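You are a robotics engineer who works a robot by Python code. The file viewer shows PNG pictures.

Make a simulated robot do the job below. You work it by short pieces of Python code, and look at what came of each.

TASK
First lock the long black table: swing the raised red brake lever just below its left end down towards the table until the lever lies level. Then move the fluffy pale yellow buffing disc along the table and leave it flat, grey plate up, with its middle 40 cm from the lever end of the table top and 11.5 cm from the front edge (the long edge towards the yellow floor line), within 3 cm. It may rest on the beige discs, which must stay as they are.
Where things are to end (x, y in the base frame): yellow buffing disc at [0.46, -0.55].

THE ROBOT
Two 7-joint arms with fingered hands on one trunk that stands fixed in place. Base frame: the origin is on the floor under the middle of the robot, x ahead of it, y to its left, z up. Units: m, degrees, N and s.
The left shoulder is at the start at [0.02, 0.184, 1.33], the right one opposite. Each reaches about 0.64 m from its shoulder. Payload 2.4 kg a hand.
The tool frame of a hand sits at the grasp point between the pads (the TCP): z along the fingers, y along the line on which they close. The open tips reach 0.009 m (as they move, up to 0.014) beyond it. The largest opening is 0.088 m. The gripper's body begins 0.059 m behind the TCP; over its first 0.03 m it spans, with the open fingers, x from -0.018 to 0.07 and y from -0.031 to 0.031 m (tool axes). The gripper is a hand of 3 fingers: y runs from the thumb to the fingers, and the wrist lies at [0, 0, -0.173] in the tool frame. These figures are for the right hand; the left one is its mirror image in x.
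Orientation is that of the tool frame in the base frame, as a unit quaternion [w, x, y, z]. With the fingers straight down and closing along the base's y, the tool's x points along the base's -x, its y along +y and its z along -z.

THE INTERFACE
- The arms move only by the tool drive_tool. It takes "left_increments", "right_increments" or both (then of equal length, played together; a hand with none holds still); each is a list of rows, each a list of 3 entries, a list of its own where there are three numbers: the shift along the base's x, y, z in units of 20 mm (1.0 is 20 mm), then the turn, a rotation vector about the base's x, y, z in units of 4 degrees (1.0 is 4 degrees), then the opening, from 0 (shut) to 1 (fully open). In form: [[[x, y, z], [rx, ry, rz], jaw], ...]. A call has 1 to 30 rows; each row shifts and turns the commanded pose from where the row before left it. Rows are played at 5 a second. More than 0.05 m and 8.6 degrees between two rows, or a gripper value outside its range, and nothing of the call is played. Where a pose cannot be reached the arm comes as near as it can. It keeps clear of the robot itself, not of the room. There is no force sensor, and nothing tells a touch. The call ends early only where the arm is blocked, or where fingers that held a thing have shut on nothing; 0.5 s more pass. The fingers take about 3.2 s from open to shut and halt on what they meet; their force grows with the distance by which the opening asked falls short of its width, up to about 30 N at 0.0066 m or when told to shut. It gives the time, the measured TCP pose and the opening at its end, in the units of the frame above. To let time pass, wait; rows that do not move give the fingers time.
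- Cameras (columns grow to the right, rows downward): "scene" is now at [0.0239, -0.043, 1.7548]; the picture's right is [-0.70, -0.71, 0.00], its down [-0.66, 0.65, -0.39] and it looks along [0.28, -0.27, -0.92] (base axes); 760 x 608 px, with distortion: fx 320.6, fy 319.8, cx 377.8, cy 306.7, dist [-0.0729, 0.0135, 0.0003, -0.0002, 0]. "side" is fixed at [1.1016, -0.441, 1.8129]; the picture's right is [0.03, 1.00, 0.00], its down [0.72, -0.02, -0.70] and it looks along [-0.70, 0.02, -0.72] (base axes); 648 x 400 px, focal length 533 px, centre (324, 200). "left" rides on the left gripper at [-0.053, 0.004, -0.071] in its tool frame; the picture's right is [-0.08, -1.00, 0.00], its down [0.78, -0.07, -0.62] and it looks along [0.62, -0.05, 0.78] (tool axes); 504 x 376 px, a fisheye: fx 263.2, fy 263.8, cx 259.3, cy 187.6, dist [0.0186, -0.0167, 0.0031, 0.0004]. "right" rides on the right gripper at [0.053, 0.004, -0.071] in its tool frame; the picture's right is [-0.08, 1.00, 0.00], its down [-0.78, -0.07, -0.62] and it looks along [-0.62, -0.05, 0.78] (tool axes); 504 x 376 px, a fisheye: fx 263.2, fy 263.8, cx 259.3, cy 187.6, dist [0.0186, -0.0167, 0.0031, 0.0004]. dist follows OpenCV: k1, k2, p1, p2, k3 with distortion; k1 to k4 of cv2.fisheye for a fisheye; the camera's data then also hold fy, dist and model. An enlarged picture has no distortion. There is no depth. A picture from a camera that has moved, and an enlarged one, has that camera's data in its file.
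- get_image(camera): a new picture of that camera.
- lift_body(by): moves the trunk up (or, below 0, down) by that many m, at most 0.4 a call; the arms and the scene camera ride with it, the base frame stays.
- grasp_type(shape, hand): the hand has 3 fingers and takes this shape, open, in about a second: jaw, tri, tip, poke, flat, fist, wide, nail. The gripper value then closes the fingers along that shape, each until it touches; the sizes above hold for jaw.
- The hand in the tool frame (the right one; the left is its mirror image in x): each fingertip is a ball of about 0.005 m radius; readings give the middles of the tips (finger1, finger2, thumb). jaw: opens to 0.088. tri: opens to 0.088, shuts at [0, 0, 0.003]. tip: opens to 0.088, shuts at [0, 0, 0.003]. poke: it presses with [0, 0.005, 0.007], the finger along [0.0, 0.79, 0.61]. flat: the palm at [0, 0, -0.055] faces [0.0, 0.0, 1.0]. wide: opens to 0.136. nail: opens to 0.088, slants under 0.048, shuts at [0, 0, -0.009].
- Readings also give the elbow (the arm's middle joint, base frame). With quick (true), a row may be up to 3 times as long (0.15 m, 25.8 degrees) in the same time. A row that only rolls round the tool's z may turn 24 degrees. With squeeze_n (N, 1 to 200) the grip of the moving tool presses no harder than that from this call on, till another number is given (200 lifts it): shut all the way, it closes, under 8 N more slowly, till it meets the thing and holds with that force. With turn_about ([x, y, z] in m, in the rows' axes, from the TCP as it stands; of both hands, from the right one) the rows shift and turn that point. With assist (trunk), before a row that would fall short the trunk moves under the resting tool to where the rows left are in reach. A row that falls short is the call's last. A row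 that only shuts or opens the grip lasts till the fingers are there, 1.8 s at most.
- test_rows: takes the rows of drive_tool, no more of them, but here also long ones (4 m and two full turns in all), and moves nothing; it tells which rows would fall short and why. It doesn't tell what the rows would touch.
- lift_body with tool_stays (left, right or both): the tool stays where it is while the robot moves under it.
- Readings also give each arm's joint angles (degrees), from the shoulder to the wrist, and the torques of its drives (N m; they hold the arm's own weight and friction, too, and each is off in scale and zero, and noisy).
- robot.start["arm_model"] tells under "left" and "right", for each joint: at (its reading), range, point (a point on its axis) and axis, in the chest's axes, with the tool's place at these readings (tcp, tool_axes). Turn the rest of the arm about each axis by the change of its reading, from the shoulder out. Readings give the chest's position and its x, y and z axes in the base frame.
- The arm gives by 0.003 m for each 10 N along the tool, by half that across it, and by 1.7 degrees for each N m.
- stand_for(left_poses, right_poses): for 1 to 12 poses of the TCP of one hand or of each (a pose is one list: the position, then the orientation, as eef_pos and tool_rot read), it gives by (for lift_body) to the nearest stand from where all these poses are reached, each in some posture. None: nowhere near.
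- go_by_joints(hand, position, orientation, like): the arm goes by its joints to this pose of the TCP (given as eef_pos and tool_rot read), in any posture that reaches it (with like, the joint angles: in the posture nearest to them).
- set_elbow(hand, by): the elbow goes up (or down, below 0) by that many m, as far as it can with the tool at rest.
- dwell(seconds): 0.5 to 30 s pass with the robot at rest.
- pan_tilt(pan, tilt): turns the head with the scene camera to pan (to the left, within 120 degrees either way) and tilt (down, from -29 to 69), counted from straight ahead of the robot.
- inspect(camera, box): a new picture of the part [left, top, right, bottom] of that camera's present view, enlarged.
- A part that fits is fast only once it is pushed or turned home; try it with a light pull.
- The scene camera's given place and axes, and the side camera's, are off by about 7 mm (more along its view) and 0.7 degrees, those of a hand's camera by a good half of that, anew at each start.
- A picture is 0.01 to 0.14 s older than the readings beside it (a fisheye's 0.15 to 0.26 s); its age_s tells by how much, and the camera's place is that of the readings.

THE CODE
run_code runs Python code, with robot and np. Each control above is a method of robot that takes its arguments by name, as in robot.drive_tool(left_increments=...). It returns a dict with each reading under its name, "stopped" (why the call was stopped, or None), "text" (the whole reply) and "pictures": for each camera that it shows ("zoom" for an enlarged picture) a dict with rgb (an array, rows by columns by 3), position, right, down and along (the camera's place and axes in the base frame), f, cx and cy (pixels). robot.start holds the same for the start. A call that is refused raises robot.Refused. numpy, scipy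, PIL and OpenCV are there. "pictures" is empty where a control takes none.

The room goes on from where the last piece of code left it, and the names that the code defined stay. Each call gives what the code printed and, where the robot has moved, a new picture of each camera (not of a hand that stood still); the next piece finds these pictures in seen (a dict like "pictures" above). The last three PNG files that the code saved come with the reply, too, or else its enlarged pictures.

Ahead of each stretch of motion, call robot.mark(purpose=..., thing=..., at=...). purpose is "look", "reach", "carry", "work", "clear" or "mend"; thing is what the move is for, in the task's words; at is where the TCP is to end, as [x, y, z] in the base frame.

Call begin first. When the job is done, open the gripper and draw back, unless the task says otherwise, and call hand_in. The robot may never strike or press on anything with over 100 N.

Request:
begin()

```text
The code runs in /workdir/runs/start0.
time_s: 0.0
left_eef_pos: [0.3219, 0.0567, 1.2294]
left_tool_rot: [0.001, -0.001, 1.0, -0.001]
left_gripper_width: 0.088
left_shape: jaw
left_fingertips: [[-0.0079, 0.0487, 0.0031], [0.0078, 0.0485, 0.0035], [-0.0006, -0.0501, 0.0031]]
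left_joint angles: [127.9, 19.1, 59.1, 100.6, 124.0, 70.3, -24.3]
left_joint torques: [6.54, 0.06, 2.28, -1.45, -0.06, 0.05, -0.02]
left_elbow: [0.21, 0.2418, 1.4641]
right_eef_pos: [0.3167, -0.2862, 1.2569]
right_tool_rot: [0.0, 0.0, 1.0, 0.0]
right_gripper_width: 0.0877
right_shape: jaw
right_fingertips: [[0.0082, 0.0493, 0.0041], [-0.0079, 0.0494, 0.0038], [0.0006, -0.0497, 0.0028]]
right_joint angles: [159.1, 12.7, -13.2, 102.5, -8.3, -54.3, -102.1]
right_joint torques: [4.69, -1.71, 0.51, -1.62, 0.0, 0.0, -0.05]
right_elbow: [0.1266, -0.241, 1.5378]
trunk travel left (down, up): [-0.543, 0.287]
chest position: [-0.0002, -0.0009, 1.3297]
chest axes: [[1.0, -0.0002, -0.0003], [0.0002, 1.0, 0.0001], [0.0003, -0.0001, 1.0]]
head pan, tilt: [-44.6, 67.2]
at 0 s; pictures: scene, right, left, side
```

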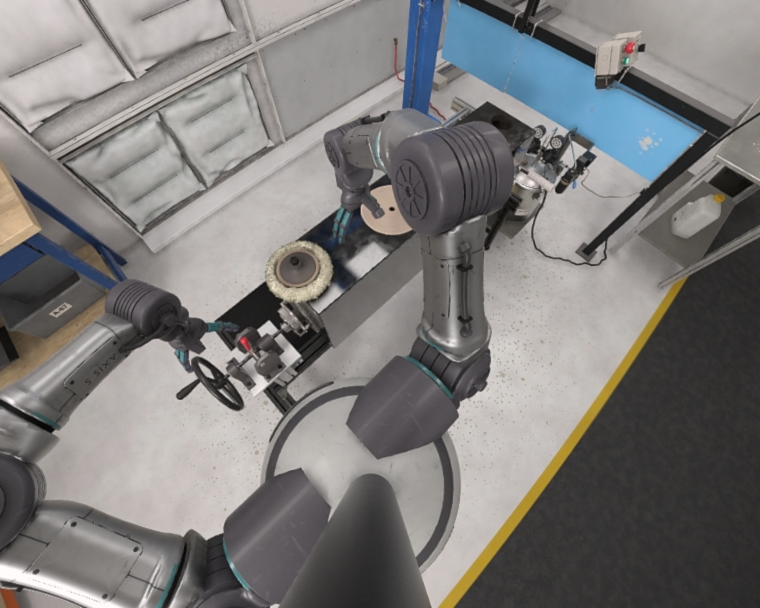

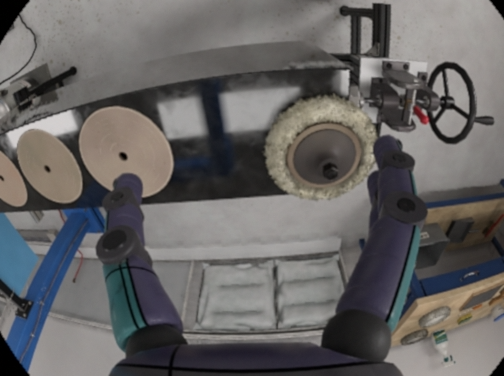

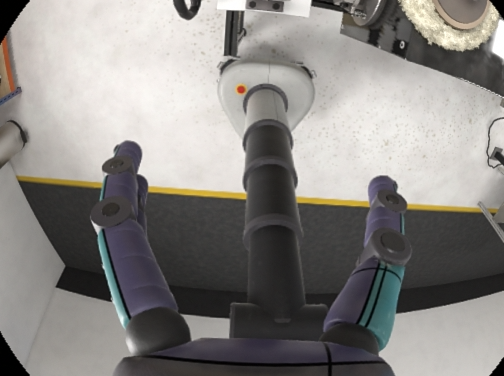

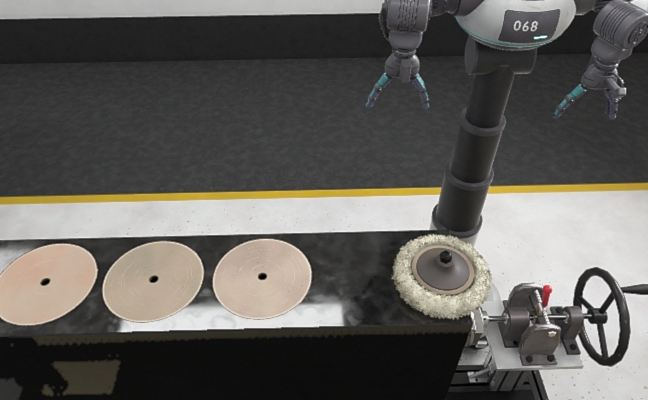

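```python
from PIL import Image
import json
print(robot.start.keys())
print(robot.start['arm_model'])
for k,v in robot.start['pictures'].items():
    print(k,{a:b for a,b in v.items() if a!='rgb'})
Z={}
def zoom(cam,box,name):
    r=robot.inspect(camera=cam,box=box); p=r['pictures']['zoom']; Z[name]=p
    Image.fromarray(p['rgb']).save(name+'.png'); print(name,p['rgb'].shape,{a:b for a,b in p.items() if a!='rgb'}); return p
zoom('side',[470,250,648,390],'a');zoom('scene',[190,290,330,410],'b');zoom('right',[340,40,500,160],'c')
```

```text
dict_keys(['stopped', 'text', 'time_s', 'left_eef_pos', 'left_tool_rot', 'left_gripper_width', 'left_shape', 'left_fingertips', 'left_joint angles', 'left_joint torques', 'left_elbow', 'right_eef_pos', 'right_tool_rot', 'right_gripper_width', 'right_shape', 'right_fingertips', 'right_joint angles', 'right_joint torques', 'right_elbow', 'trunk travel left (down, up)', 'chest position', 'chest axes', 'head pan, tilt', 'pictures', 'arm_model'])
{'left': {'at': [127.9, 19.09, 59.11, 100.6, 124.01, 70.3, -24.35], 'range': [[-66.0, 170.0], [-23.0, 147.0], [-147.0, 147.0], [2.0, 144.0], [-164.0, 164.0], [-115.0, 115.0], [-172.0, 172.0]], 'point': [[0.0197, 0.1232, 0.0002], [0.0197, 0.1844, 0.0002], [0.0732, 0.2079, 0.0419], [0.2121, 0.2414, 0.133], [0.2614, 0.1853, 0.1232], [0.3201, 0.0566, 0.0728], [0.3202, 0.0565, 0.0178]], 'axis': [[0.0, -1.0, 0.0001], [-0.6145, 0.0, 0.7889], [-0.7455, -0.3271, -0.5807], [0.3949, 0.4851, -0.7802], [-0.3906, 0.8573, 0.3353], [0.9102, 0.4142, 0.0013], [-0.002, 0.0012, 1.0]], 'slides': [False, False, False, False, False, False, False], 'tcp': [0.3204, 0.0564, -0.1003], 'tool_axes': [[-1.0, -0.0021, -0.002], [-0.0021, 1.0, -0.0012], [0.002, -0.0012, -1.0]]}, 'right': {'at': [159.07, 12.66, -13.22, 102.51, -8.28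, -54.35, -102.06], 'range': [[-66.0, 170.0], [-23.0, 147.0], [-147.0, 147.0], [2.0, 144.0], [-164.0, 164.0], [-115.0, 115.0], [-172.0, 172.0]], 'point': [[0.0197, -0.1231, 0.0002], [0.0197, -0.1843, 0.0002], [0.0447, -0.2, 0.0656], [0.1263, -0.2425, 0.2079], [0.1965, -0.2614, 0.1878], [0.3158, -0.287, 0.1004], [0.3159, -0.287, 0.0454]], 'axis': [[0.0, -1.0, 0.0001], [0.9341, 0.0, -0.357], [0.3483, -0.2191, 0.9114], [0.2897, 0.9499, 0.1176], [0.7949, -0.1703, -0.5824], [-0.2099, -0.9777, -0.0005], [0.0007, 0.0004, -1.0]], 'slides': [False, False, False, False, False, False, False], 'tcp': [0.3159, -0.2869, -0.0727], 'tool_axes': [[-1.0, 0.0009, -0.0007], [0.0009, 1.0, 0.0004], [0.0007, 0.0004, -1.0]]}}
scene {'position': array([ 0.0239, -0.043 ,  1.7548]), 'right': array([-7.026e-01, -7.116e-01,  1.000e-04]), 'down': array([-0.6562,  0.6478, -0.3869]), 'along': array([ 0.2753, -0.2719, -0.9221]), 'f': 320.6, 'cx': 377.8, 'cy': 306.7, 'fy': 319.8, 'dist': array([-0.0729,  0.0135,  0.0003, -0.0002,  0.    ]), 'model': 'radial', 'age_s': 0.082}
right {'position': array([ 0.2637, -0.2817,  1.3278]), 'right': array([0.0843, 0.9964, 0.0012]), 'down': array([ 0.7803, -0.0668,  0.6219]), 'along': array([ 0.6197, -0.0515, -0.7831]), 'f': 263.2, 'cx': 259.3, 'cy': 187.6, 'fy': 263.8, 'dist': array([ 0.0186, -0.0167,  0.0031,  0.0004]), 'model': 'fisheye', 'age_s': 0.179}
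left {'position': array([0.376 , 0.0606, 1.2993]), 'right': array([ 0.0867, -0.9962,  0.0025]), 'down': array([-0.7813, -0.0664,  0.6207]), 'along': array([-0.6182, -0.0558, -0.7841]), 'f': 263.2, 'cx': 259.3, 'cy': 187.6, 'fy': 263.8, 'dist': array([ 0.0186, -0.0167,  0.0031,  0.0004]), 'model': 'fisheye', 'age_s': 0.16}
side {'position': array([ 1.1016, -0.441 ,  1.8129]), 'right': array([0.0324, 0.9995, 0.    ]), 'down': array([ 0.7167, -0.0233, -0.697 ]), 'along': array([-0.6967,  0.0226, -0.717 ]), 'f': 533.1, 'cx': 324.0, 'cy': 200.0, 'age_s': 0.106}
a (400, 648, 3) {'position': array([ 1.1016, -0.441 ,  1.8129]), 'right': array([0.0324, 0.9995, 0.    ]), 'down': array([ 0.7167, -0.0233, -0.697 ]), 'along': array([-0.6967,  0.0226, -0.717 ]), 'f': 1523.3, 'cx': -277.7, 'cy': -142.9, 'age_s': 0.106}
b (607, 760, 3) {'position': array([ 0.0239, -0.043 ,  1.7548]), 'right': array([-7.026e-01, -7.116e-01,  1.000e-04]), 'down': array([-0.6562,  0.6478, -0.3869]), 'along': array([ 0.2753, -0.2719, -0.9221]), 'f': 1567.6, 'cx': 970.7, 'cy': 84.0, 'age_s': 0.082}
c (504, 504, 3) {'position': array([ 0.2637, -0.2817,  1.3278]), 'right': array([0.0843, 0.9964, 0.0012]), 'down': array([ 0.7803, -0.0668,  0.6219]), 'along': array([ 0.6197, -0.0515, -0.7831]), 'f': 409.7, 'cx': -130.2, 'cy': 467.9, 'age_s': 0.179}
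at 0 s; pictures: a.png, b.png, c.png
```

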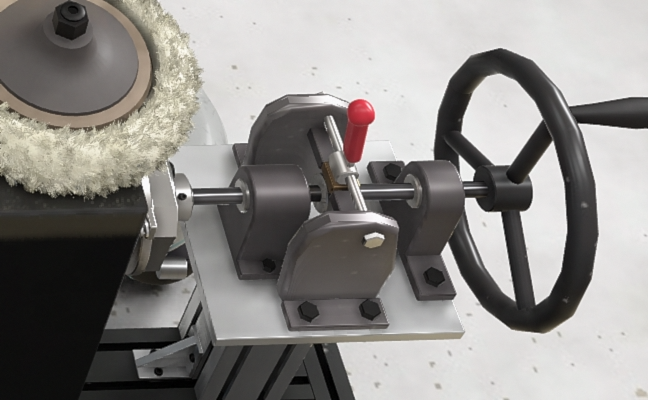

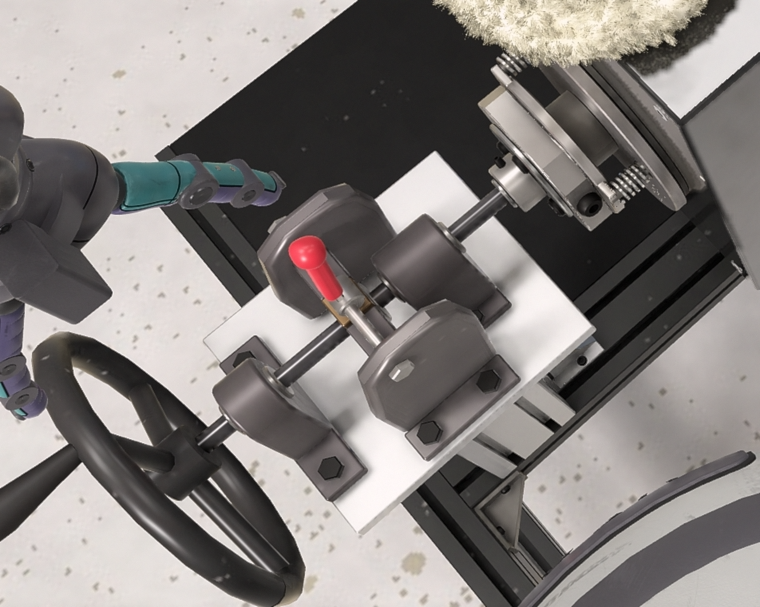

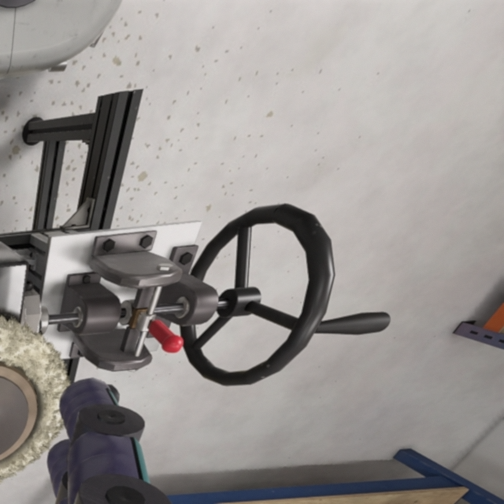

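```python
import cv2
from scipy.spatial.transform import Rotation as Rot
def ray(p,u,v):
    f=p['f']; fy=p.get('fy',f)
    if p.get('model')=='fisheye':
        K=np.array([[f,0,p['cx']],[0,fy,p['cy']],[0,0,1.]])
        x,y=cv2.fisheye.undistortPoints(np.array([[[u,v]]],float),K,np.array(p['dist'],float))[0,0]
    elif p.get('model')=='radial':
        K=np.array([[f,0,p['cx']],[0,fy,p['cy']],[0,0,1.]])
        x,y=cv2.undistortPoints(np.array([[[u,v]]],float),K,np.array(p['dist'],float))[0,0]
    else: x,y=(u-p['cx'])/f,(v-p['cy'])/fy
    d=x*p['right']+y*p['down']+p['along']
    return np.array(p['position']),d/np.linalg.norm(d)
def proj(p,X):
    d=np.array(X,float)-p['position']; c=np.array([d@p['right'],d@p['down'],d@p['along']])
    f=p['f']; fy=p.get('fy',f);K=np.array([[f,0,p['cx']],[0,fy,p['cy']],[0,0,1.]])
    if p.get('model')=='fisheye':
        return cv2.fisheye.projectPoints(c.reshape(1,1,3),np.zeros(3),np.zeros(3),K,np.array(p['dist'],float))[0].ravel()
    if p.get('model')=='radial':
        return cv2.projectPoints(c.reshape(1,1,3),np.zeros(3),np.zeros(3),K,np.array(p['dist'],float))[0].ravel()
    return np.array([f*c[0]/c[2]+p['cx'],fy*c[1]/c[2]+p['cy']])
def tri(*obs):
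    A=np.zeros((3,3));b=np.zeros(3);rs=[]
    for p,u,v in obs:
        o,d=ray(p,u,v);M=np.eye(3)-np.outer(d,d);A+=M;b+=M@o;rs.append((o,M))
    X=np.linalg.solve(A,b)
    return X.round(4),[round(float(np.linalg.norm(M@(X-o))),4) for o,M in rs]
def onz(p,u,v,z):
    o,d=ray(p,u,v);return (o+d*(z-o[2])/d[2]).round(4)
S0=robot.start['pictures']
zoom('side',[495,275,600,345],'a2');zoom('scene',[222,310,292,380],'b2');zoom('right',[380,60,450,140],'c2')
```

```text
a2 (400, 648, 3) {'position': array([ 1.1016, -0.441 ,  1.8129]), 'right': array([0.0324, 0.9995, 0.    ]), 'down': array([ 0.7167, -0.0233, -0.697 ]), 'along': array([-0.6967,  0.0226, -0.717 ]), 'f': 3046.5, 'cx': -953.1, 'cy': -428.6, 'age_s': 0.106}
b2 (607, 760, 3) {'position': array([ 0.0239, -0.043 ,  1.7548]), 'right': array([-7.026e-01, -7.116e-01,  1.000e-04]), 'down': array([-0.6562,  0.6478, -0.3869]), 'along': array([ 0.2753, -0.2719, -0.9221]), 'f': 2715.2, 'cx': 1418.6, 'cy': -28.4, 'age_s': 0.082}
c2 (504, 504, 3) {'position': array([ 0.2637, -0.2817,  1.3278]), 'right': array([0.0843, 0.9964, 0.0012]), 'down': array([ 0.7803, -0.0668,  0.6219]), 'along': array([ 0.6197, -0.0515, -0.7831]), 'f': 1049.9, 'cx': -522.8, 'cy': 697.2, 'age_s': 0.179}
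at 0 s; pictures: a2.png, b2.png, c2.png
```

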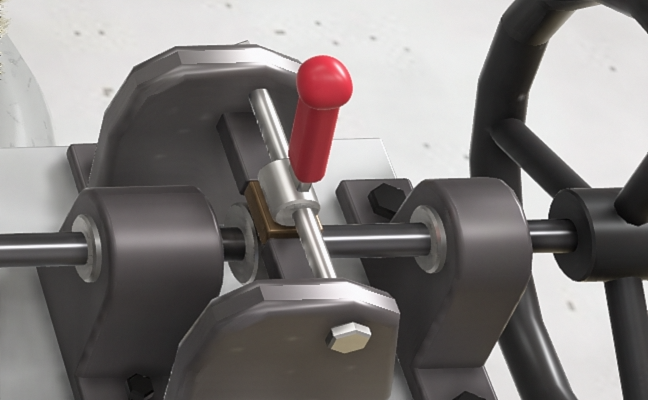

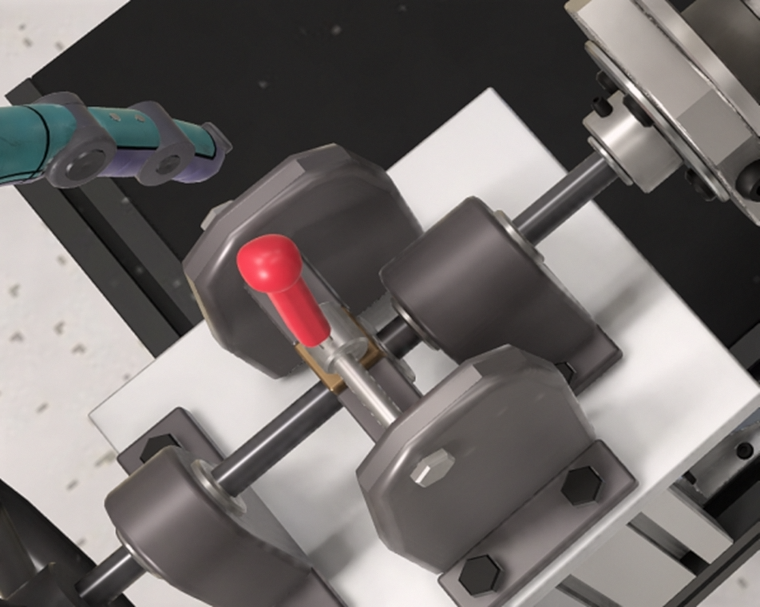

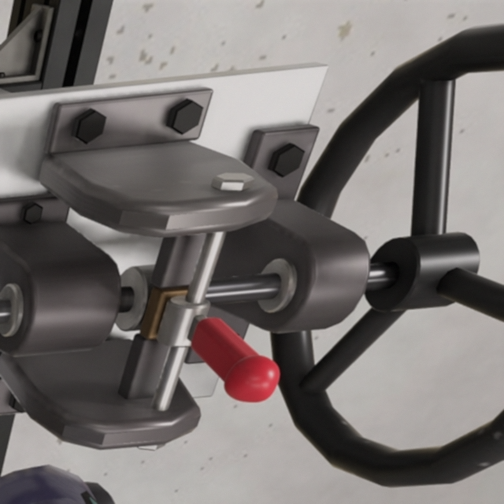

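```python
zoom('side',[375,222,515,330],'a3');zoom('scene',[255,230,345,315],'b3');zoom('right',[255,80,390,210],'c3')
```

```text
a3 (400, 648, 3) {'position': array([ 1.1016, -0.441 ,  1.8129]), 'right': array([0.0324, 0.9995, 0.    ]), 'down': array([ 0.7167, -0.0233, -0.697 ]), 'along': array([-0.6967,  0.0226, -0.717 ]), 'f': 1974.6, 'cx': -124.1, 'cy': -81.5, 'age_s': 0.106}
b3 (607, 760, 3) {'position': array([ 0.0239, -0.043 ,  1.7548]), 'right': array([-7.026e-01, -7.116e-01,  1.000e-04]), 'down': array([-0.6562,  0.6478, -0.3869]), 'along': array([ 0.2753, -0.2719, -0.9221]), 'f': 2250.9, 'cx': 932.5, 'cy': 547.8, 'age_s': 0.082}
c3 (504, 504, 3) {'position': array([ 0.2637, -0.2817,  1.3278]), 'right': array([0.0843, 0.9964, 0.0012]), 'down': array([ 0.7803, -0.0668,  0.6219]), 'along': array([ 0.6197, -0.0515, -0.7831]), 'f': 851.8, 'cx': 14.5, 'cy': 413.5, 'age_s': 0.179}
at 0 s; pictures: a3.png, b3.png, c3.png
```

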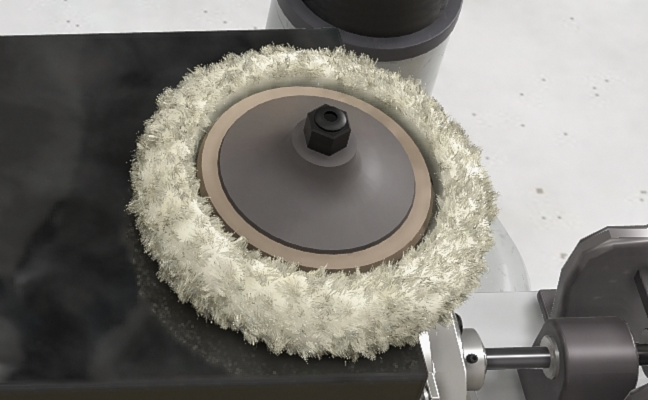

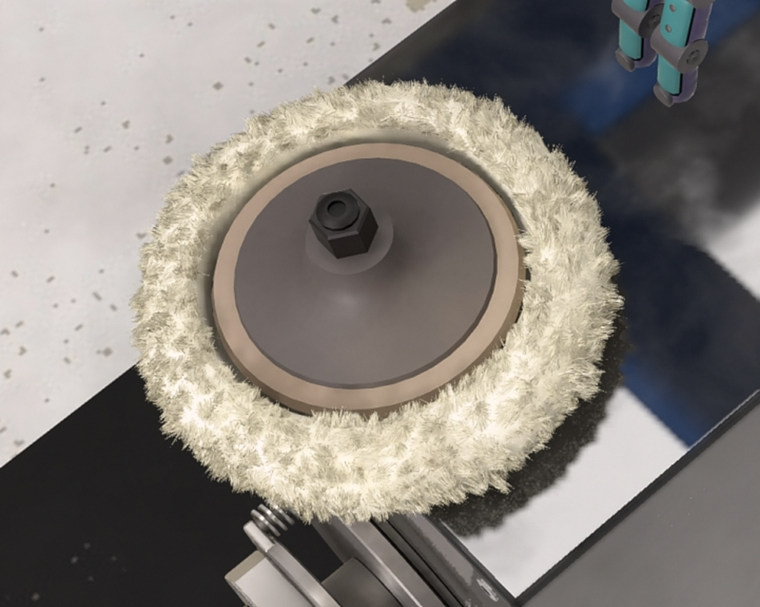

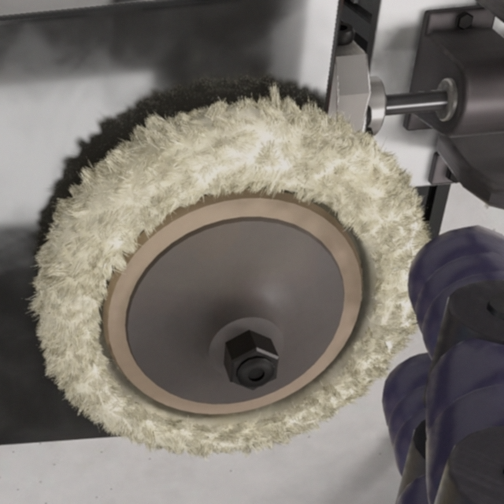

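```python
print('ball',tri((Z['a2'],325,82),(Z['b2'],269,263),(Z['c2'],252,379)))
print('ball ab',tri((Z['a2'],325,82),(Z['b2'],269,263)))
print('ball ac',tri((Z['a2'],325,82),(Z['c2'],252,379)))
print('ball bc',tri((Z['b2'],269,263),(Z['c2'],252,379)))
print('red base',tri((Z['a2'],307,172),(Z['b2'],313,333),(Z['c2'],205,334)))
print('hub',tri((Z['a2'],288,190),(Z['b2'],333,338),(Z['c2'],182,321)))
print('nut top',tri((Z['a3'],331,116),(Z['b3'],336,208),(Z['c3'],257,374)))
print('nut top ab',tri((Z['a3'],331,116),(Z['b3'],336,208)))
print('nut top ac',tri((Z['a3'],331,116),(Z['c3'],257,374)))
print('nut top bc',tri((Z['b3'],336,208),(Z['c3'],257,374)))
print('rod -x end',tri((Z['a2'],258,92),(Z['b2'],415,445),(Z['c2'],219,218)))
print('rod +x end',tri((Z['c2'],162,406),(Z['a2'],333,305)))
print('bolt near',tri((Z['b2'],432,467),(Z['c2'],232,181)))
print('plate corner',tri((Z['a2'],382,139),(Z['b'],360,533),(Z['c2'],327,67)))
print('plate center',tri((Z['a3'],317,173),(Z['b3'],365,272),(Z['c3'],236,310)))
zoom('side',[180,210,520,400],'a4');zoom('scene',[250,150,450,370],'b4');zoom('left',[320,0,504,140],'d4')
```

```text
ball (array([0.4738, 0.0461, 0.8817]), [0.0019, 0.0047, 0.0054])
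ball ab (array([0.4763, 0.0458, 0.8867]), [0.0003, 0.0003])
ball ac (array([0.4708, 0.0481, 0.8769]), [0.0023, 0.0023])
ball bc (array([0.4752, 0.0463, 0.8785]), [0.0049, 0.0049])
red base (array([0.4741, 0.0566, 0.8229]), [0.002, 0.0032, 0.004])
hub (array([0.4733, 0.0536, 0.8089]), [0.0023, 0.0042, 0.0052])
nut top (array([ 0.4892, -0.194 ,  1.0321]), [0.0016, 0.0031, 0.0036])
nut top ab (array([ 0.491 , -0.1936,  1.0352]), [0.0003, 0.0003])
nut top ac (array([ 0.4872, -0.1934,  1.0297]), [0.0018, 0.0018])
nut top bc (array([ 0.4923, -0.1946,  1.0275]), [0.0031, 0.0031])
rod -x end (array([0.4253, 0.0573, 0.8044]), [0.0031, 0.0024, 0.0039])
rod +x end (array([0.5174, 0.0607, 0.7995]), [0.0009, 0.0009])
bolt near (array([0.4114, 0.0558, 0.8054]), [0.0052, 0.0052])
plate corner (array([0.3859, 0.1504, 0.7075]), [0.0037, 0.0038, 0.0058])
plate center (array([ 0.4883, -0.1934,  0.984 ]), [0.0018, 0.0044, 0.0049])
a4 (400, 648, 3) {'position': array([ 1.1016, -0.441 ,  1.8129]), 'right': array([0.0324, 0.9995, 0.    ]), 'down': array([ 0.7167, -0.0233, -0.697 ]), 'along': array([-0.6967,  0.0226, -0.717 ]), 'f': 1016.1, 'cx': 274.4, 'cy': 18.8, 'age_s': 0.106}
b4 (607, 760, 3) {'position': array([ 0.0239, -0.043 ,  1.7548]), 'right': array([-7.026e-01, -7.116e-01,  1.000e-04]), 'down': array([-0.6562,  0.6478, -0.3869]), 'along': array([ 0.2753, -0.2719, -0.9221]), 'f': 860.3, 'cx': 457.4, 'cy': 433.9, 'age_s': 0.082}
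d4 (504, 504, 3) {'position': array([0.376 , 0.0606, 1.2993]), 'right': array([ 0.0867, -0.9962,  0.0025]), 'down': array([-0.7813, -0.0664,  0.6207]), 'along': array([-0.6182, -0.0558, -0.7841]), 'f': 257.3, 'cx': -47.9, 'cy': 551.5, 'age_s': 0.16}
at 0 s; pictures: a4.png, b4.png, d4.png
```

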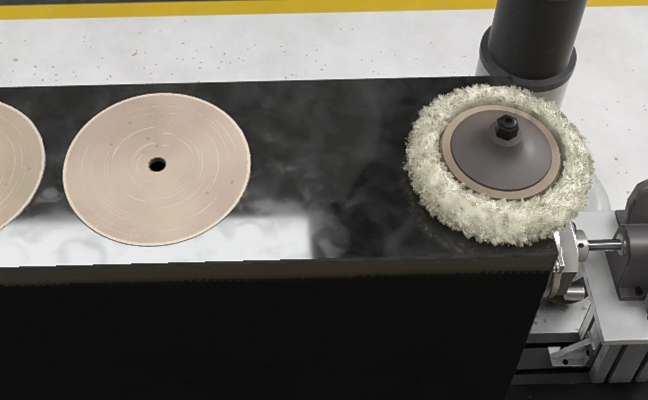

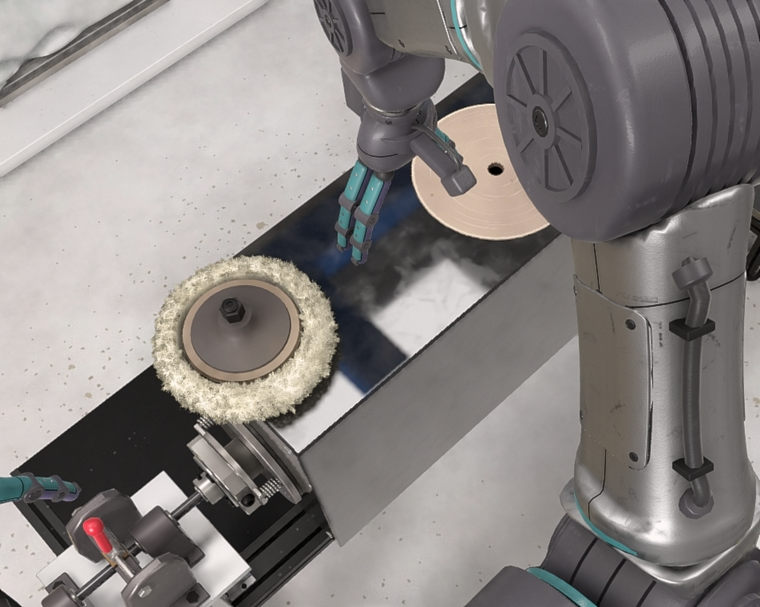

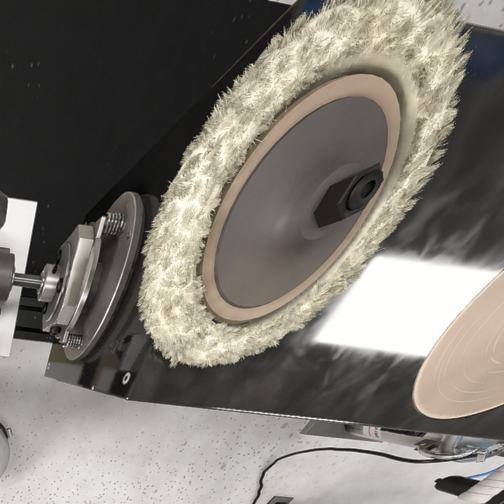

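```python
def Rq(q): return Rot.from_quat([q[1],q[2],q[3],q[0]])
def qR(R):
    q=R.as_quat(); return [float(q[3]),float(q[0]),float(q[1]),float(q[2])]
def tips(r,h): return np.array(r[h+'_eef_pos'])+Rq(r[h+'_tool_rot']).apply(np.array(r[h+'_fingertips']))
st=robot.start
def mark_img(p,pts,name,col=(0,255,0)):
    im=p['rgb'].copy()
    for X in pts:
        u,v=proj(p,X)
        if abs(u)<5000 and abs(v)<5000: cv2.drawMarker(im,(int(round(u)),int(round(v))),col,cv2.MARKER_CROSS,9,1)
    Image.fromarray(im).save(name+'.png')
T=np.vstack([tips(st,'left'),tips(st,'right')]);print(T)
for cam,box,n in [('side',[355,65,445,120],'a5'),('side',[545,70,635,125],'a6'),('scene',[320,195,395,255],'b5')]:
    p=zoom(cam,box,n); mark_img(p,T,n); print([proj(p,t).round(1) for t in T])
```

```text
[[ 0.32970887  0.10540943  1.2262183 ]
 [ 0.31401014  0.1051772   1.22578733]
 [ 0.3226063   0.00659521  1.22640151]
 [ 0.3085     -0.2369      1.2528    ]
 [ 0.3246     -0.2368      1.2531    ]
 [ 0.3161     -0.3359      1.2541    ]]
a5 (400, 648, 3) {'position': array([ 1.1016, -0.441 ,  1.8129]), 'right': array([0.0324, 0.9995, 0.    ]), 'down': array([ 0.7167, -0.0233, -0.697 ]), 'along': array([-0.6967,  0.0226, -0.717 ]), 'f': 3838.6, 'cx': -223.2, 'cy': 974.0, 'age_s': 0.106}
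[array([1837.4,  353.1]), array([1810.9,  317.4]), array([1441.5,  343.2]), array([490.7, 242.2]), array([501.8, 279.3]), array([ 98.3, 263.3])]
a6 (400, 648, 3) {'position': array([ 1.1016, -0.441 ,  1.8129]), 'right': array([0.0324, 0.9995, 0.    ]), 'down': array([ 0.7167, -0.0233, -0.697 ]), 'along': array([-0.6967,  0.0226, -0.717 ]), 'f': 3838.6, 'cx': -1591.2, 'cy': 938.0, 'age_s': 0.106}
[array([469.4, 317.1]), array([442.9, 281.4]), array([ 73.5, 307.2]), array([-877.3,  206.2]), array([-866.2,  243.3]), array([-1269.7,   227.3])]
b5 (607, 760, 3) {'position': array([ 0.0239, -0.043 ,  1.7548]), 'right': array([-7.026e-01, -7.116e-01,  1.000e-04]), 'down': array([-0.6562,  0.6478, -0.3869]), 'along': array([ 0.2753, -0.2719, -0.9221]), 'f': 3174.4, 'cx': 583.3, 'cy': 1121.5, 'age_s': 0.082}
[array([-1332. ,  1718.9]), array([-1278.6,  1785.4]), array([-816.8, 1353. ]), array([251.8, 490.1]), array([193.7, 438.1]), array([599. , 162.9])]
at 0 s; pictures: a5.png, a6.png, b5.png
```

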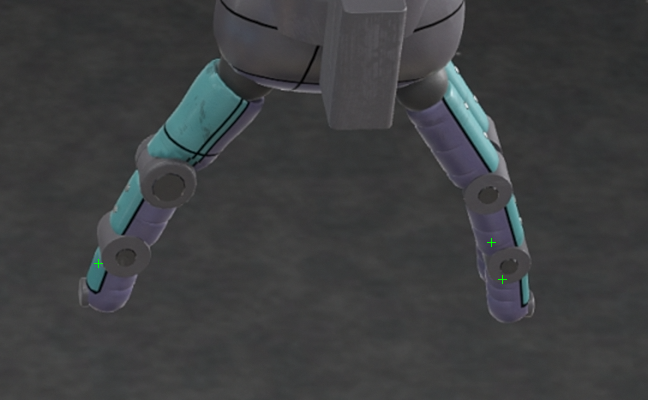

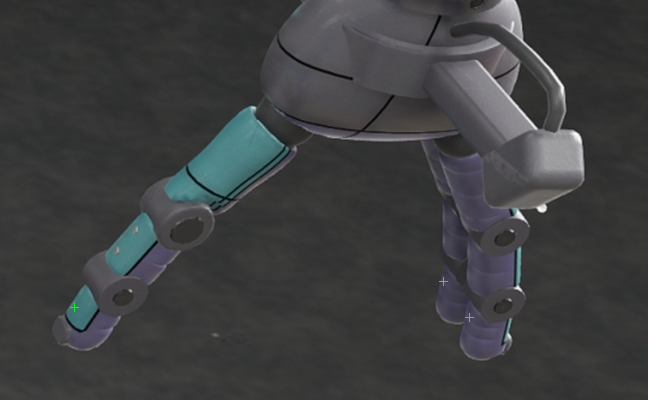

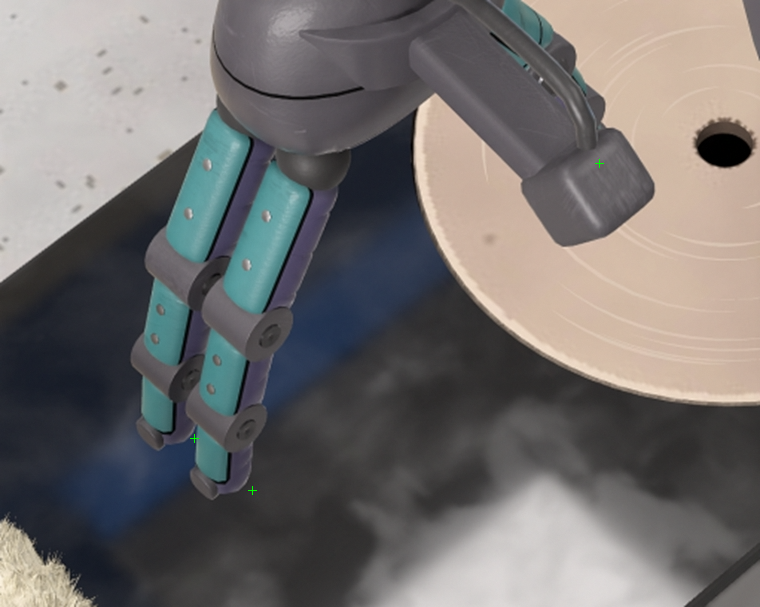

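```python
p=zoom('right',[70,95,190,215],'c5');mark_img(p,T,'c5')
p=zoom('right',[310,50,420,200],'c6');mark_img(p,T,'c6')
p=zoom('side',[200,230,325,335],'a7')
```

```text
c5 (504, 504, 3) {'position': array([ 0.2637, -0.2817,  1.3278]), 'right': array([0.0843, 0.9964, 0.0012]), 'down': array([ 0.7803, -0.0668,  0.6219]), 'along': array([ 0.6197, -0.0515, -0.7831]), 'f': 778.7, 'cx': 714.1, 'cy': 377.0, 'age_s': 0.179}
c6 (504, 504, 3) {'position': array([ 0.2637, -0.2817,  1.3278]), 'right': array([0.0843, 0.9964, 0.0012]), 'down': array([ 0.7803, -0.0668,  0.6219]), 'along': array([ 0.6197, -0.0515, -0.7831]), 'f': 699.9, 'cx': -89.6, 'cy': 466.3, 'age_s': 0.179}
a7 (400, 648, 3) {'position': array([ 1.1016, -0.441 ,  1.8129]), 'right': array([0.0324, 0.9995, 0.    ]), 'down': array([ 0.7167, -0.0233, -0.697 ]), 'along': array([-0.6967,  0.0226, -0.717 ]), 'f': 2031.0, 'cx': 558.3, 'cy': -114.3, 'age_s': 0.106}
at 0 s; pictures: c5.png, c6.png, a7.png
```

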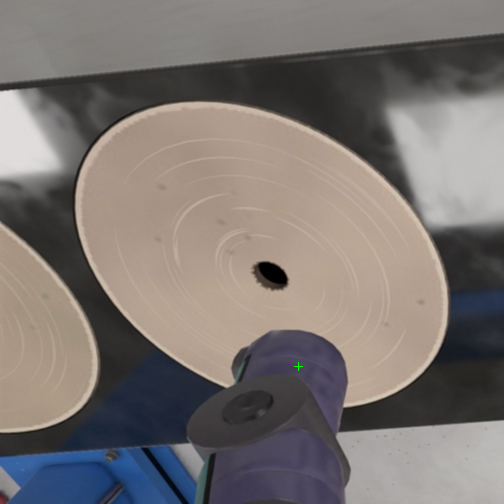

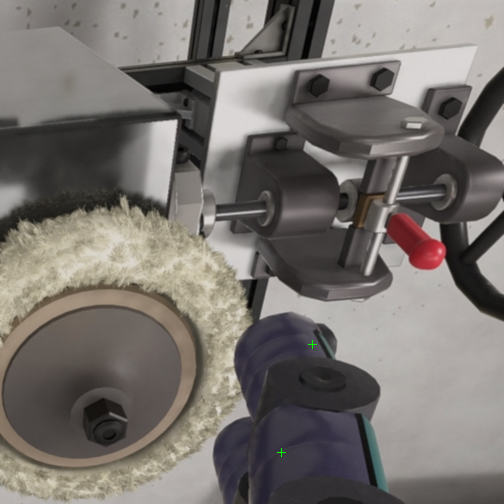

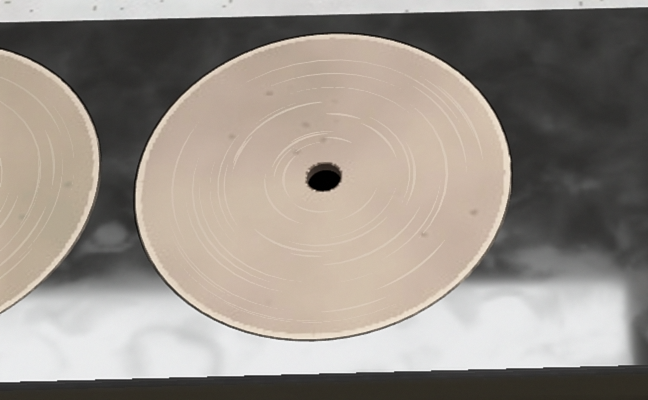

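```python
p=zoom('left',[205,0,325,60],'d5');
p=zoom('left',[335,0,470,90],'d6');
p=zoom('side',[430,290,530,360],'a8')
```

```text
d5 (504, 504, 3) {'position': array([0.376 , 0.0606, 1.2993]), 'right': array([ 0.0867, -0.9962,  0.0025]), 'down': array([-0.7813, -0.0664,  0.6207]), 'along': array([-0.6182, -0.0558, -0.7841]), 'f': 899.6, 'cx': 226.8, 'cy': 882.1, 'age_s': 0.16}
d6 (504, 504, 3) {'position': array([0.376 , 0.0606, 1.2993]), 'right': array([ 0.0867, -0.9962,  0.0025]), 'down': array([-0.7813, -0.0664,  0.6207]), 'along': array([-0.6182, -0.0558, -0.7841]), 'f': 483.4, 'cx': -149.7, 'cy': 638.2, 'age_s': 0.16}
a8 (400, 648, 3) {'position': array([ 1.1016, -0.441 ,  1.8129]), 'right': array([0.0324, 0.9995, 0.    ]), 'down': array([ 0.7167, -0.0233, -0.697 ]), 'along': array([-0.6967,  0.0226, -0.717 ]), 'f': 3046.5, 'cx': -567.4, 'cy': -514.3, 'age_s': 0.106}
at 0 s; pictures: d5.png, d6.png, a8.png
```

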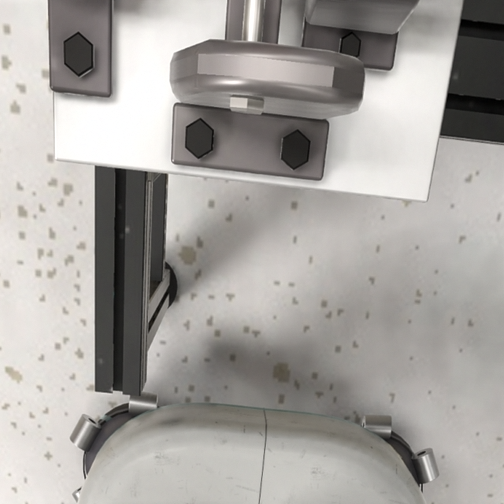

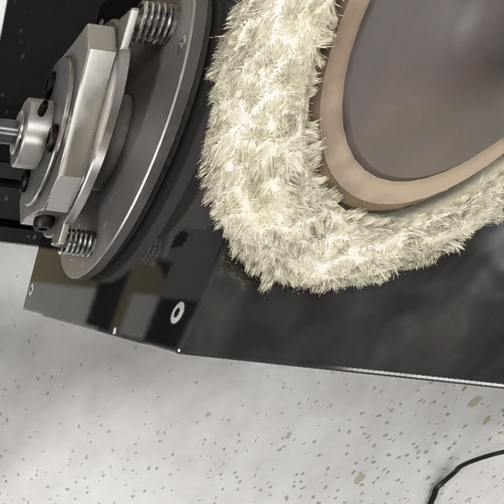

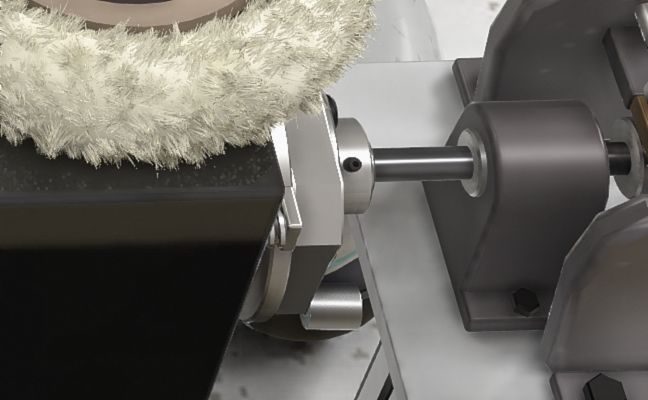

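```python
from scipy.optimize import least_squares
camof={'a':'side','b':'scene','c':'right','d':'left'}
OBS={
'ball':[('a2',325,82),('b2',269,263),('c2',252,379)],
'hub':[('a2',288,190),('b2',333,338),('c2',182,321)],
'nut':[('a3',331,116),('b3',336,208),('c3',257,374),('d4',367,188)],
'hole':[('a7',323.5,177),('b5',724,143),('c5',270,276)],
'speck':[('a7',473.5,212),('b5',490,239),('c5',421,301.5)],
'speck2':[('a7',269,93),('c5',162,187)],
'pc1':[('a2',382,139),('b',360,533),('c2',327,67),('d5',56,159)],
'pc2':[('b',596,329),('c6',217,72),('d5',427,200)],
'bolt1':[('b2',479,575),('c2',186,118),('d5',199,137)],
'bolt2':[('b2',580,485),('c2',89,127),('d5',295,149)],
'bolt3':[('b',330,468),('c2',288,160),('d5',78,53)],
'boltw':[('b2',432,467),('c2',232,181),('d5',246,105)],
'corner':[('b3',515,597),('c6',177,119),('d6',179,354),('a3',340,28)],
}
KN=[('a5',108,291,T[5]),('a5',510,301,T[4]),('a6',86,328,T[2]),('a6',483,339,T[0]),('a6',456,302,T[1]),('b5',225,471,T[3]),('b5',170,421,T[4])]
cams=['side','scene','right','left']
def corr(p,c):
    # c: 6 params in camera frame
    B=np.array([p['right'],p['down'],p['along']]).T
    q=dict(p);q['position']=np.array(p['position'])+B@c[:3]
    B2=B@Rot.from_rotvec(c[3:]).as_matrix();q['right'],q['down'],q['along']=B2.T
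    return q
def BA():
    names=list(OBS)
    X0=np.array([tri(*[(Z[n],u,v) for n,u,v in OBS[k]])[0] for k in names])
    def res(x):
        C={c:x[6*i:6*i+6] for i,c in enumerate(cams)};X=x[24:].reshape(-1,3);r=[]
        for c in cams:
            s=1 if c in('side','scene') else .55
            r+=list(C[c][:3]/(np.array([.004,.004,.007])*s))+list(C[c][3:]/np.radians(.45*s))
        for k,P in zip(names,X):
            for n,u,v in OBS[k]:
                p=corr(Z[n],C[camof[n[0]]]);d=(P-p['position'])@p['along']
                r+=list((proj(p,P)-[u,v])*d/p['f']/.0008)
        for n,u,v,P in KN:
            p=corr(Z[n],C[camof[n[0]]]);d=(P-p['position'])@p['along']
            r+=list((proj(p,P)-[u,v])*d/p['f']/.0015)
        return np.array(r)
    s=least_squares(res,np.r_[np.zeros(24),X0.ravel()],x_scale=.01,loss='soft_l1')
    C={c:s.x[6*i:6*i+6] for i,c in enumerate(cams)}
    print('cost',s.cost,len(s.fun),np.abs(s.fun).max())
    for c in cams: print(c,(C[c][:3]*1000).round(1),np.degrees(C[c][3:]).round(2))
    P=dict(zip(names,s.x[24:].reshape(-1,3)))
    for k in names: print(k,P[k].round(4),tri(*[(corr(Z[n],C[camof[n[0]]]),u,v) for n,u,v in OBS[k]])[1])
    return C,P
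C,P=BA()
def zc(n): return corr(Z[n],C[camof[n[0]]])
zt=P['corner'][2]
print('front edge',onz(zc('a3'),0,36,zt),onz(zc('a7'),0,21,zt),onz(zc('b3'),759,391,zt),onz(zc('c5'),0,88,zt))
print('back edge',onz(zc('a8'),283,195,zt),onz(zc('a7'),0,383,zt),onz(zc('c5'),504,420,zt),onz(zc('b3'),455,0,zt))
print('end edge',onz(zc('b3'),470,540,zt),onz(zc('c6'),168,220,zt))
print('red base',tri((zc('a2'),307,172),(zc('b2'),313,333),(zc('c2'),205,334)))
print('rod -x end',tri((zc('a2'),258,92),(zc('d5'),255,40)))
print('plate center',tri((zc('a3'),317,173),(zc('b3'),365,272),(zc('c3'),236,310)))
print('bolt far',onz(zc('a2'),348,337,P['boltw'][2]))
```

```text
cost 14.876998372932835 120 1.8971535891973161
side [ 3.  -0.2 -1.6] [ 0.34 -0.36  0.05]
scene [3.1 3.1 1. ] [-0.    0.17 -0.18]
right [ 1.4  0.3 -4.2] [ 0.17 -0.1   0.47]
left [ 1.5 -1.2 -6.8] [ 0.19 -0.02 -0.14]
ball [0.4677 0.0436 0.8861] [0.0002, 0.0005, 0.0004]
hub [0.4671 0.0509 0.8137] [0.0002, 0.0001, 0.0002]
nut [ 0.4837 -0.1949  1.0347] [0.0005, 0.0002, 0.0003, 0.0006]
hole [ 0.464  -0.5469  0.9519] [0.0001, 0.0001, 0.0002]
speck [ 0.4886 -0.4685  0.9518] [0.0, 0.0, 0.0]
speck2 [ 0.4074 -0.5791  0.9522] [0.0002, 0.0002]
pc1 [0.38   0.1466 0.7143] [0.0005, 0.0011, 0.0006, 0.0]
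pc2 [ 0.3801 -0.0466  0.7087] [0.0013, 0.0011, 0.0006]
bolt1 [0.3946 0.0742 0.7289] [0.0002, 0.0001, 0.0001]
bolt2 [0.3945 0.0263 0.7287] [0.0007, 0.0005, 0.0003]
bolt3 [0.4197 0.1328 0.7304] [0.0002, 0.0005, 0.0002]
boltw [0.4045 0.0534 0.8141] [0.0005, 0.0006, 0.0001]
corner [ 0.3532 -0.1526  0.9522] [0.0009, 0.0011, 0.0012, 0.0009]
front edge [ 0.3527 -0.3492  0.9522] [ 0.3507 -0.7335  0.9522] [ 0.3534 -0.2794  0.9522] [ 0.3519 -0.629   0.9522]
back edge [ 0.5849 -0.1533  0.9522] [ 0.5811 -0.6959  0.9522] [ 0.5819 -0.4444  0.9522] [ 0.5822 -0.3137  0.9522]
end edge [ 0.3843 -0.1561  0.9522] [ 0.4039 -0.1514  0.9522]
red base (array([0.4679, 0.0539, 0.8279]), [0.0005, 0.0012, 0.0013])
rod -x end (array([0.4241, 0.0516, 0.8167]), [0.0001, 0.0001])
plate center (array([ 0.4823, -0.1944,  0.9868]), [0.0003, 0.0016, 0.0017])
bolt far [0.5306 0.0527 0.8141]
at 0 s; pictures: none, as the robot has not moved
```

```python
zoom('side',[430,245,462,271],'a9');zoom('scene',[283,248,309,274],'b9');zoom('right',[314,152,350,188],'c9')
print('shaft near collar',tri((zc('a'),192,196),(zc('b'),503,192),(zc('c6'),215,212)))
print('bearing1 shaft in',tri((zc('a2'),84,250),(zc('b2'),520,236),(zc('c6'),266,208)))
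print('wheel hub',tri((zc('a'),508,188),(zc('b'),178,462),(zc('c'),240,301)))
print('wheel top',[ (z,onz(zc('a'),500,50,z)) for z in (.83,.85,.87)])
```

```text
a9 (400, 648, 3) {'position': array([ 1.1016, -0.441 ,  1.8129]), 'right': array([0.0324, 0.9995, 0.    ]), 'down': array([ 0.7167, -0.0233, -0.697 ]), 'along': array([-0.6967,  0.0226, -0.717 ]), 'f': 8202.2, 'cx': -1552.9, 'cy': -692.3, 'age_s': 0.106}
b9 (607, 760, 3) {'position': array([ 0.0239, -0.043 ,  1.7548]), 'right': array([-7.026e-01, -7.116e-01,  1.000e-04]), 'down': array([-0.6562,  0.6478, -0.3869]), 'along': array([ 0.2753, -0.2719, -0.9221]), 'f': 4544.4, 'cx': 1547.4, 'cy': 957.2, 'age_s': 0.082}
c9 (504, 504, 3) {'position': array([ 0.2637, -0.2817,  1.3278]), 'right': array([0.0843, 0.9964, 0.0012]), 'down': array([ 0.7803, -0.0668,  0.6219]), 'along': array([ 0.6197, -0.0515, -0.7831]), 'f': 1880.2, 'cx': -285.0, 'cy': 383.1, 'age_s': 0.179}
shaft near collar (array([ 0.4671, -0.0587,  0.7795]), [0.001, 0.0021, 0.0021])
bearing1 shaft in (array([ 0.4676, -0.0181,  0.7768]), [0.0013, 0.0003, 0.0015])
wheel hub (array([0.4678, 0.1896, 0.7785]), [0.0012, 0.0017, 0.0018])
wheel top [(0.83, array([0.373 , 0.2028, 0.83  ])), (0.85, array([0.3879, 0.1898, 0.85  ])), (0.87, array([0.4027, 0.1768, 0.87  ]))]
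at 0 s; pictures: a9.png, b9.png, c9.png
```

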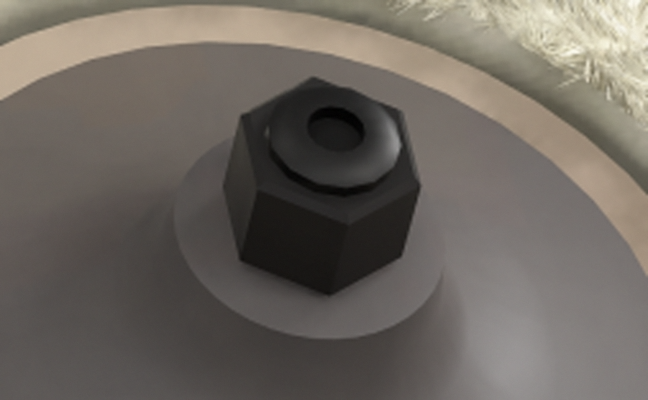

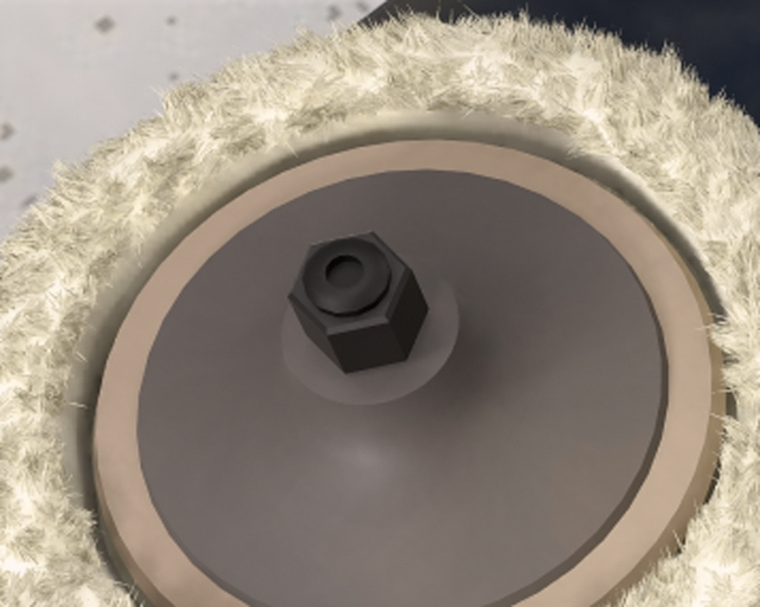

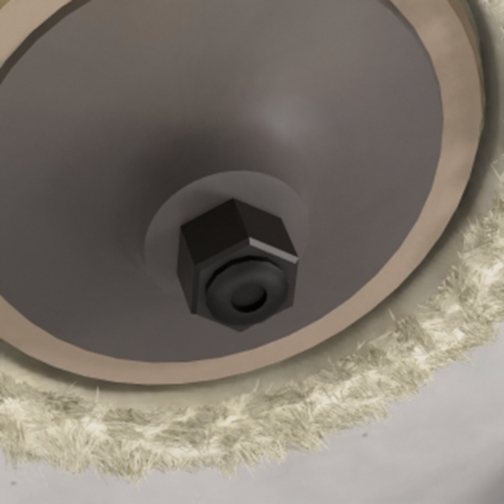

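```python
print('cone top',tri((zc('a9'),309,235),(zc('b9'),371,332),(zc('c9'),225,237)))
print('nut top',tri((zc('a9'),336,128),(zc('b9'),343,271),(zc('c9'),249,298)))
for n,pts in [('a9',[(313,77),(403,110),(421,186),(347,224),(256,190),(241,116)]),('b9',[(311,244),(374,232),(412,270),(391,323),(327,334),(288,296)])]:
    V=np.array([onz(zc(n),u,v,1.030) for u,v in pts]);c=V.mean(0);print(c,np.linalg.norm(V-c,axis=1).round(4),np.degrees(np.arctan2(*(V-c)[:,1::-1].T)).round(1))
for z in (1.008,1.011,1.014): print(z,onz(zc('a9'),331,294,z),onz(zc('a9'),347,224,1.030))
# side plates
def onx(p,u,v,x):
    o,d=ray(p,u,v);return (o+d*(x-o[0])/d[0]).round(4)
print('near plate inner outline',[onx(zc('a2'),u,v,.424) for u,v in [(95,180),(112,130),(140,90),(175,68),(240,63),(290,75)]])
print('far plate outer outline',[onx(zc('a2'),u,v,.527) for u,v in [(168,398),(185,360),(215,325),(262,305),(350,303),(392,320)]])
print('bearing top',[onx(zc('b2'),u,v,.4675) for u,v in [(392,283),(482,208)]],[onx(zc('a2'),u,v,.4675) for u,v in [(108,205),(217,203)]])
AM=robot.start['arm_model']
def fk(h,q,chest):
    m=AM[h];R=Rot.identity();t=np.zeros(3);pts=[]
    for i in range(7):
        p=np.array(m['point'][i]);a=np.array(m['axis'][i]);pts.append(R.apply(p)+t)
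        Ri=Rot.from_rotvec(a*np.radians(q[i]-m['at'][i]))
        t=t+R.apply(p-Ri.apply(p));R=R*Ri
    return R.apply(m['tcp'])+t+chest,R*Rot.from_matrix(np.array(m['tool_axes']).T),np.array(pts)+chest
def ik(h,pos,R,chest,q0):
    rg=np.array(AM[h]['range'])
    def f(q):
        p,r,_=fk(h,q,chest);return np.r_[(p-pos)*1000,np.degrees((r*R.inv()).as_rotvec())*3,(q-q0)*.01]
    s=least_squares(f,np.clip(q0,rg[:,0]+1.1,rg[:,1]-1.1),bounds=(rg[:,0]+1,rg[:,1]-1));return s.x,np.linalg.norm(s.fun[:6])
for h in AM:
    p=np.array(AM[h]['point']);print(h,np.linalg.norm(p[3]-p[1]),np.linalg.norm(p[5]-p[3]))
    for e in (2,15,25,35,50,70):
        q=np.array(AM[h]['at']);q[3]=e;pts=fk(h,q,np.zeros(3))[2];print(e,np.linalg.norm(pts[5]-pts[1]).round(4),end='; ')
```

```text
cone top (array([ 0.4832, -0.1951,  1.0138]), [0.0002, 0.0002, 0.0002])
nut top (array([ 0.4834, -0.1951,  1.0349]), [0.0002, 0.0001, 0.0001])
[ 0.48285    -0.19516667  1.03      ] [0.0115 0.0117 0.0116 0.0114 0.0117 0.0113] [ 179.7  120.6   59.6   -0.7  -60.  -119.9]
[ 0.48365 -0.19535  1.03   ] [0.0117 0.0114 0.0114 0.0119 0.0113 0.0115] [  -0.2  -60.8 -120.3  179.8  119.    59.5]
1.008 [ 0.4879 -0.1925  1.008 ] [ 0.4942 -0.1953  1.03  ]
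1.011 [ 0.4902 -0.1934  1.011 ] [ 0.4942 -0.1953  1.03  ]
1.014 [ 0.4925 -0.1943  1.014 ] [ 0.4942 -0.1953  1.03  ]
near plate inner outline [array([0.424 , 0.0016, 0.7574]), array([ 4.24e-01, -3.00e-04,  7.93e-01]), array([0.424 , 0.0041, 0.8203]), array([0.424 , 0.0141, 0.8345]), array([0.424 , 0.0389, 0.8367]), array([0.424 , 0.061 , 0.8277])]
far plate outer outline [array([ 5.270e-01, -7.000e-04,  7.664e-01]), array([ 0.527 , -0.0015,  0.7944]), array([0.527 , 0.0031, 0.819 ]), array([0.527 , 0.0168, 0.8322]), array([0.527 , 0.0492, 0.8319]), array([0.527 , 0.0687, 0.819 ])]
bearing top [array([0.4675, 0.0238, 0.8166]), array([ 0.4675, -0.016 ,  0.8168])] [array([ 0.4675, -0.0173,  0.8075]), array([0.4675, 0.025 , 0.8068])]
left 0.24062959086529653 0.22234900494492887
2 0.4608; 15 0.4629; 25 0.4605; 35 0.4545; 50 0.4391; 70 0.407; right 0.2406035951518597 0.22236625193585471
2 0.4608; 15 0.4629; 25 0.4604; 35 0.4545; 50 0.4391; 70 0.407;
at 0 s; pictures: none, as the robot has not moved
```

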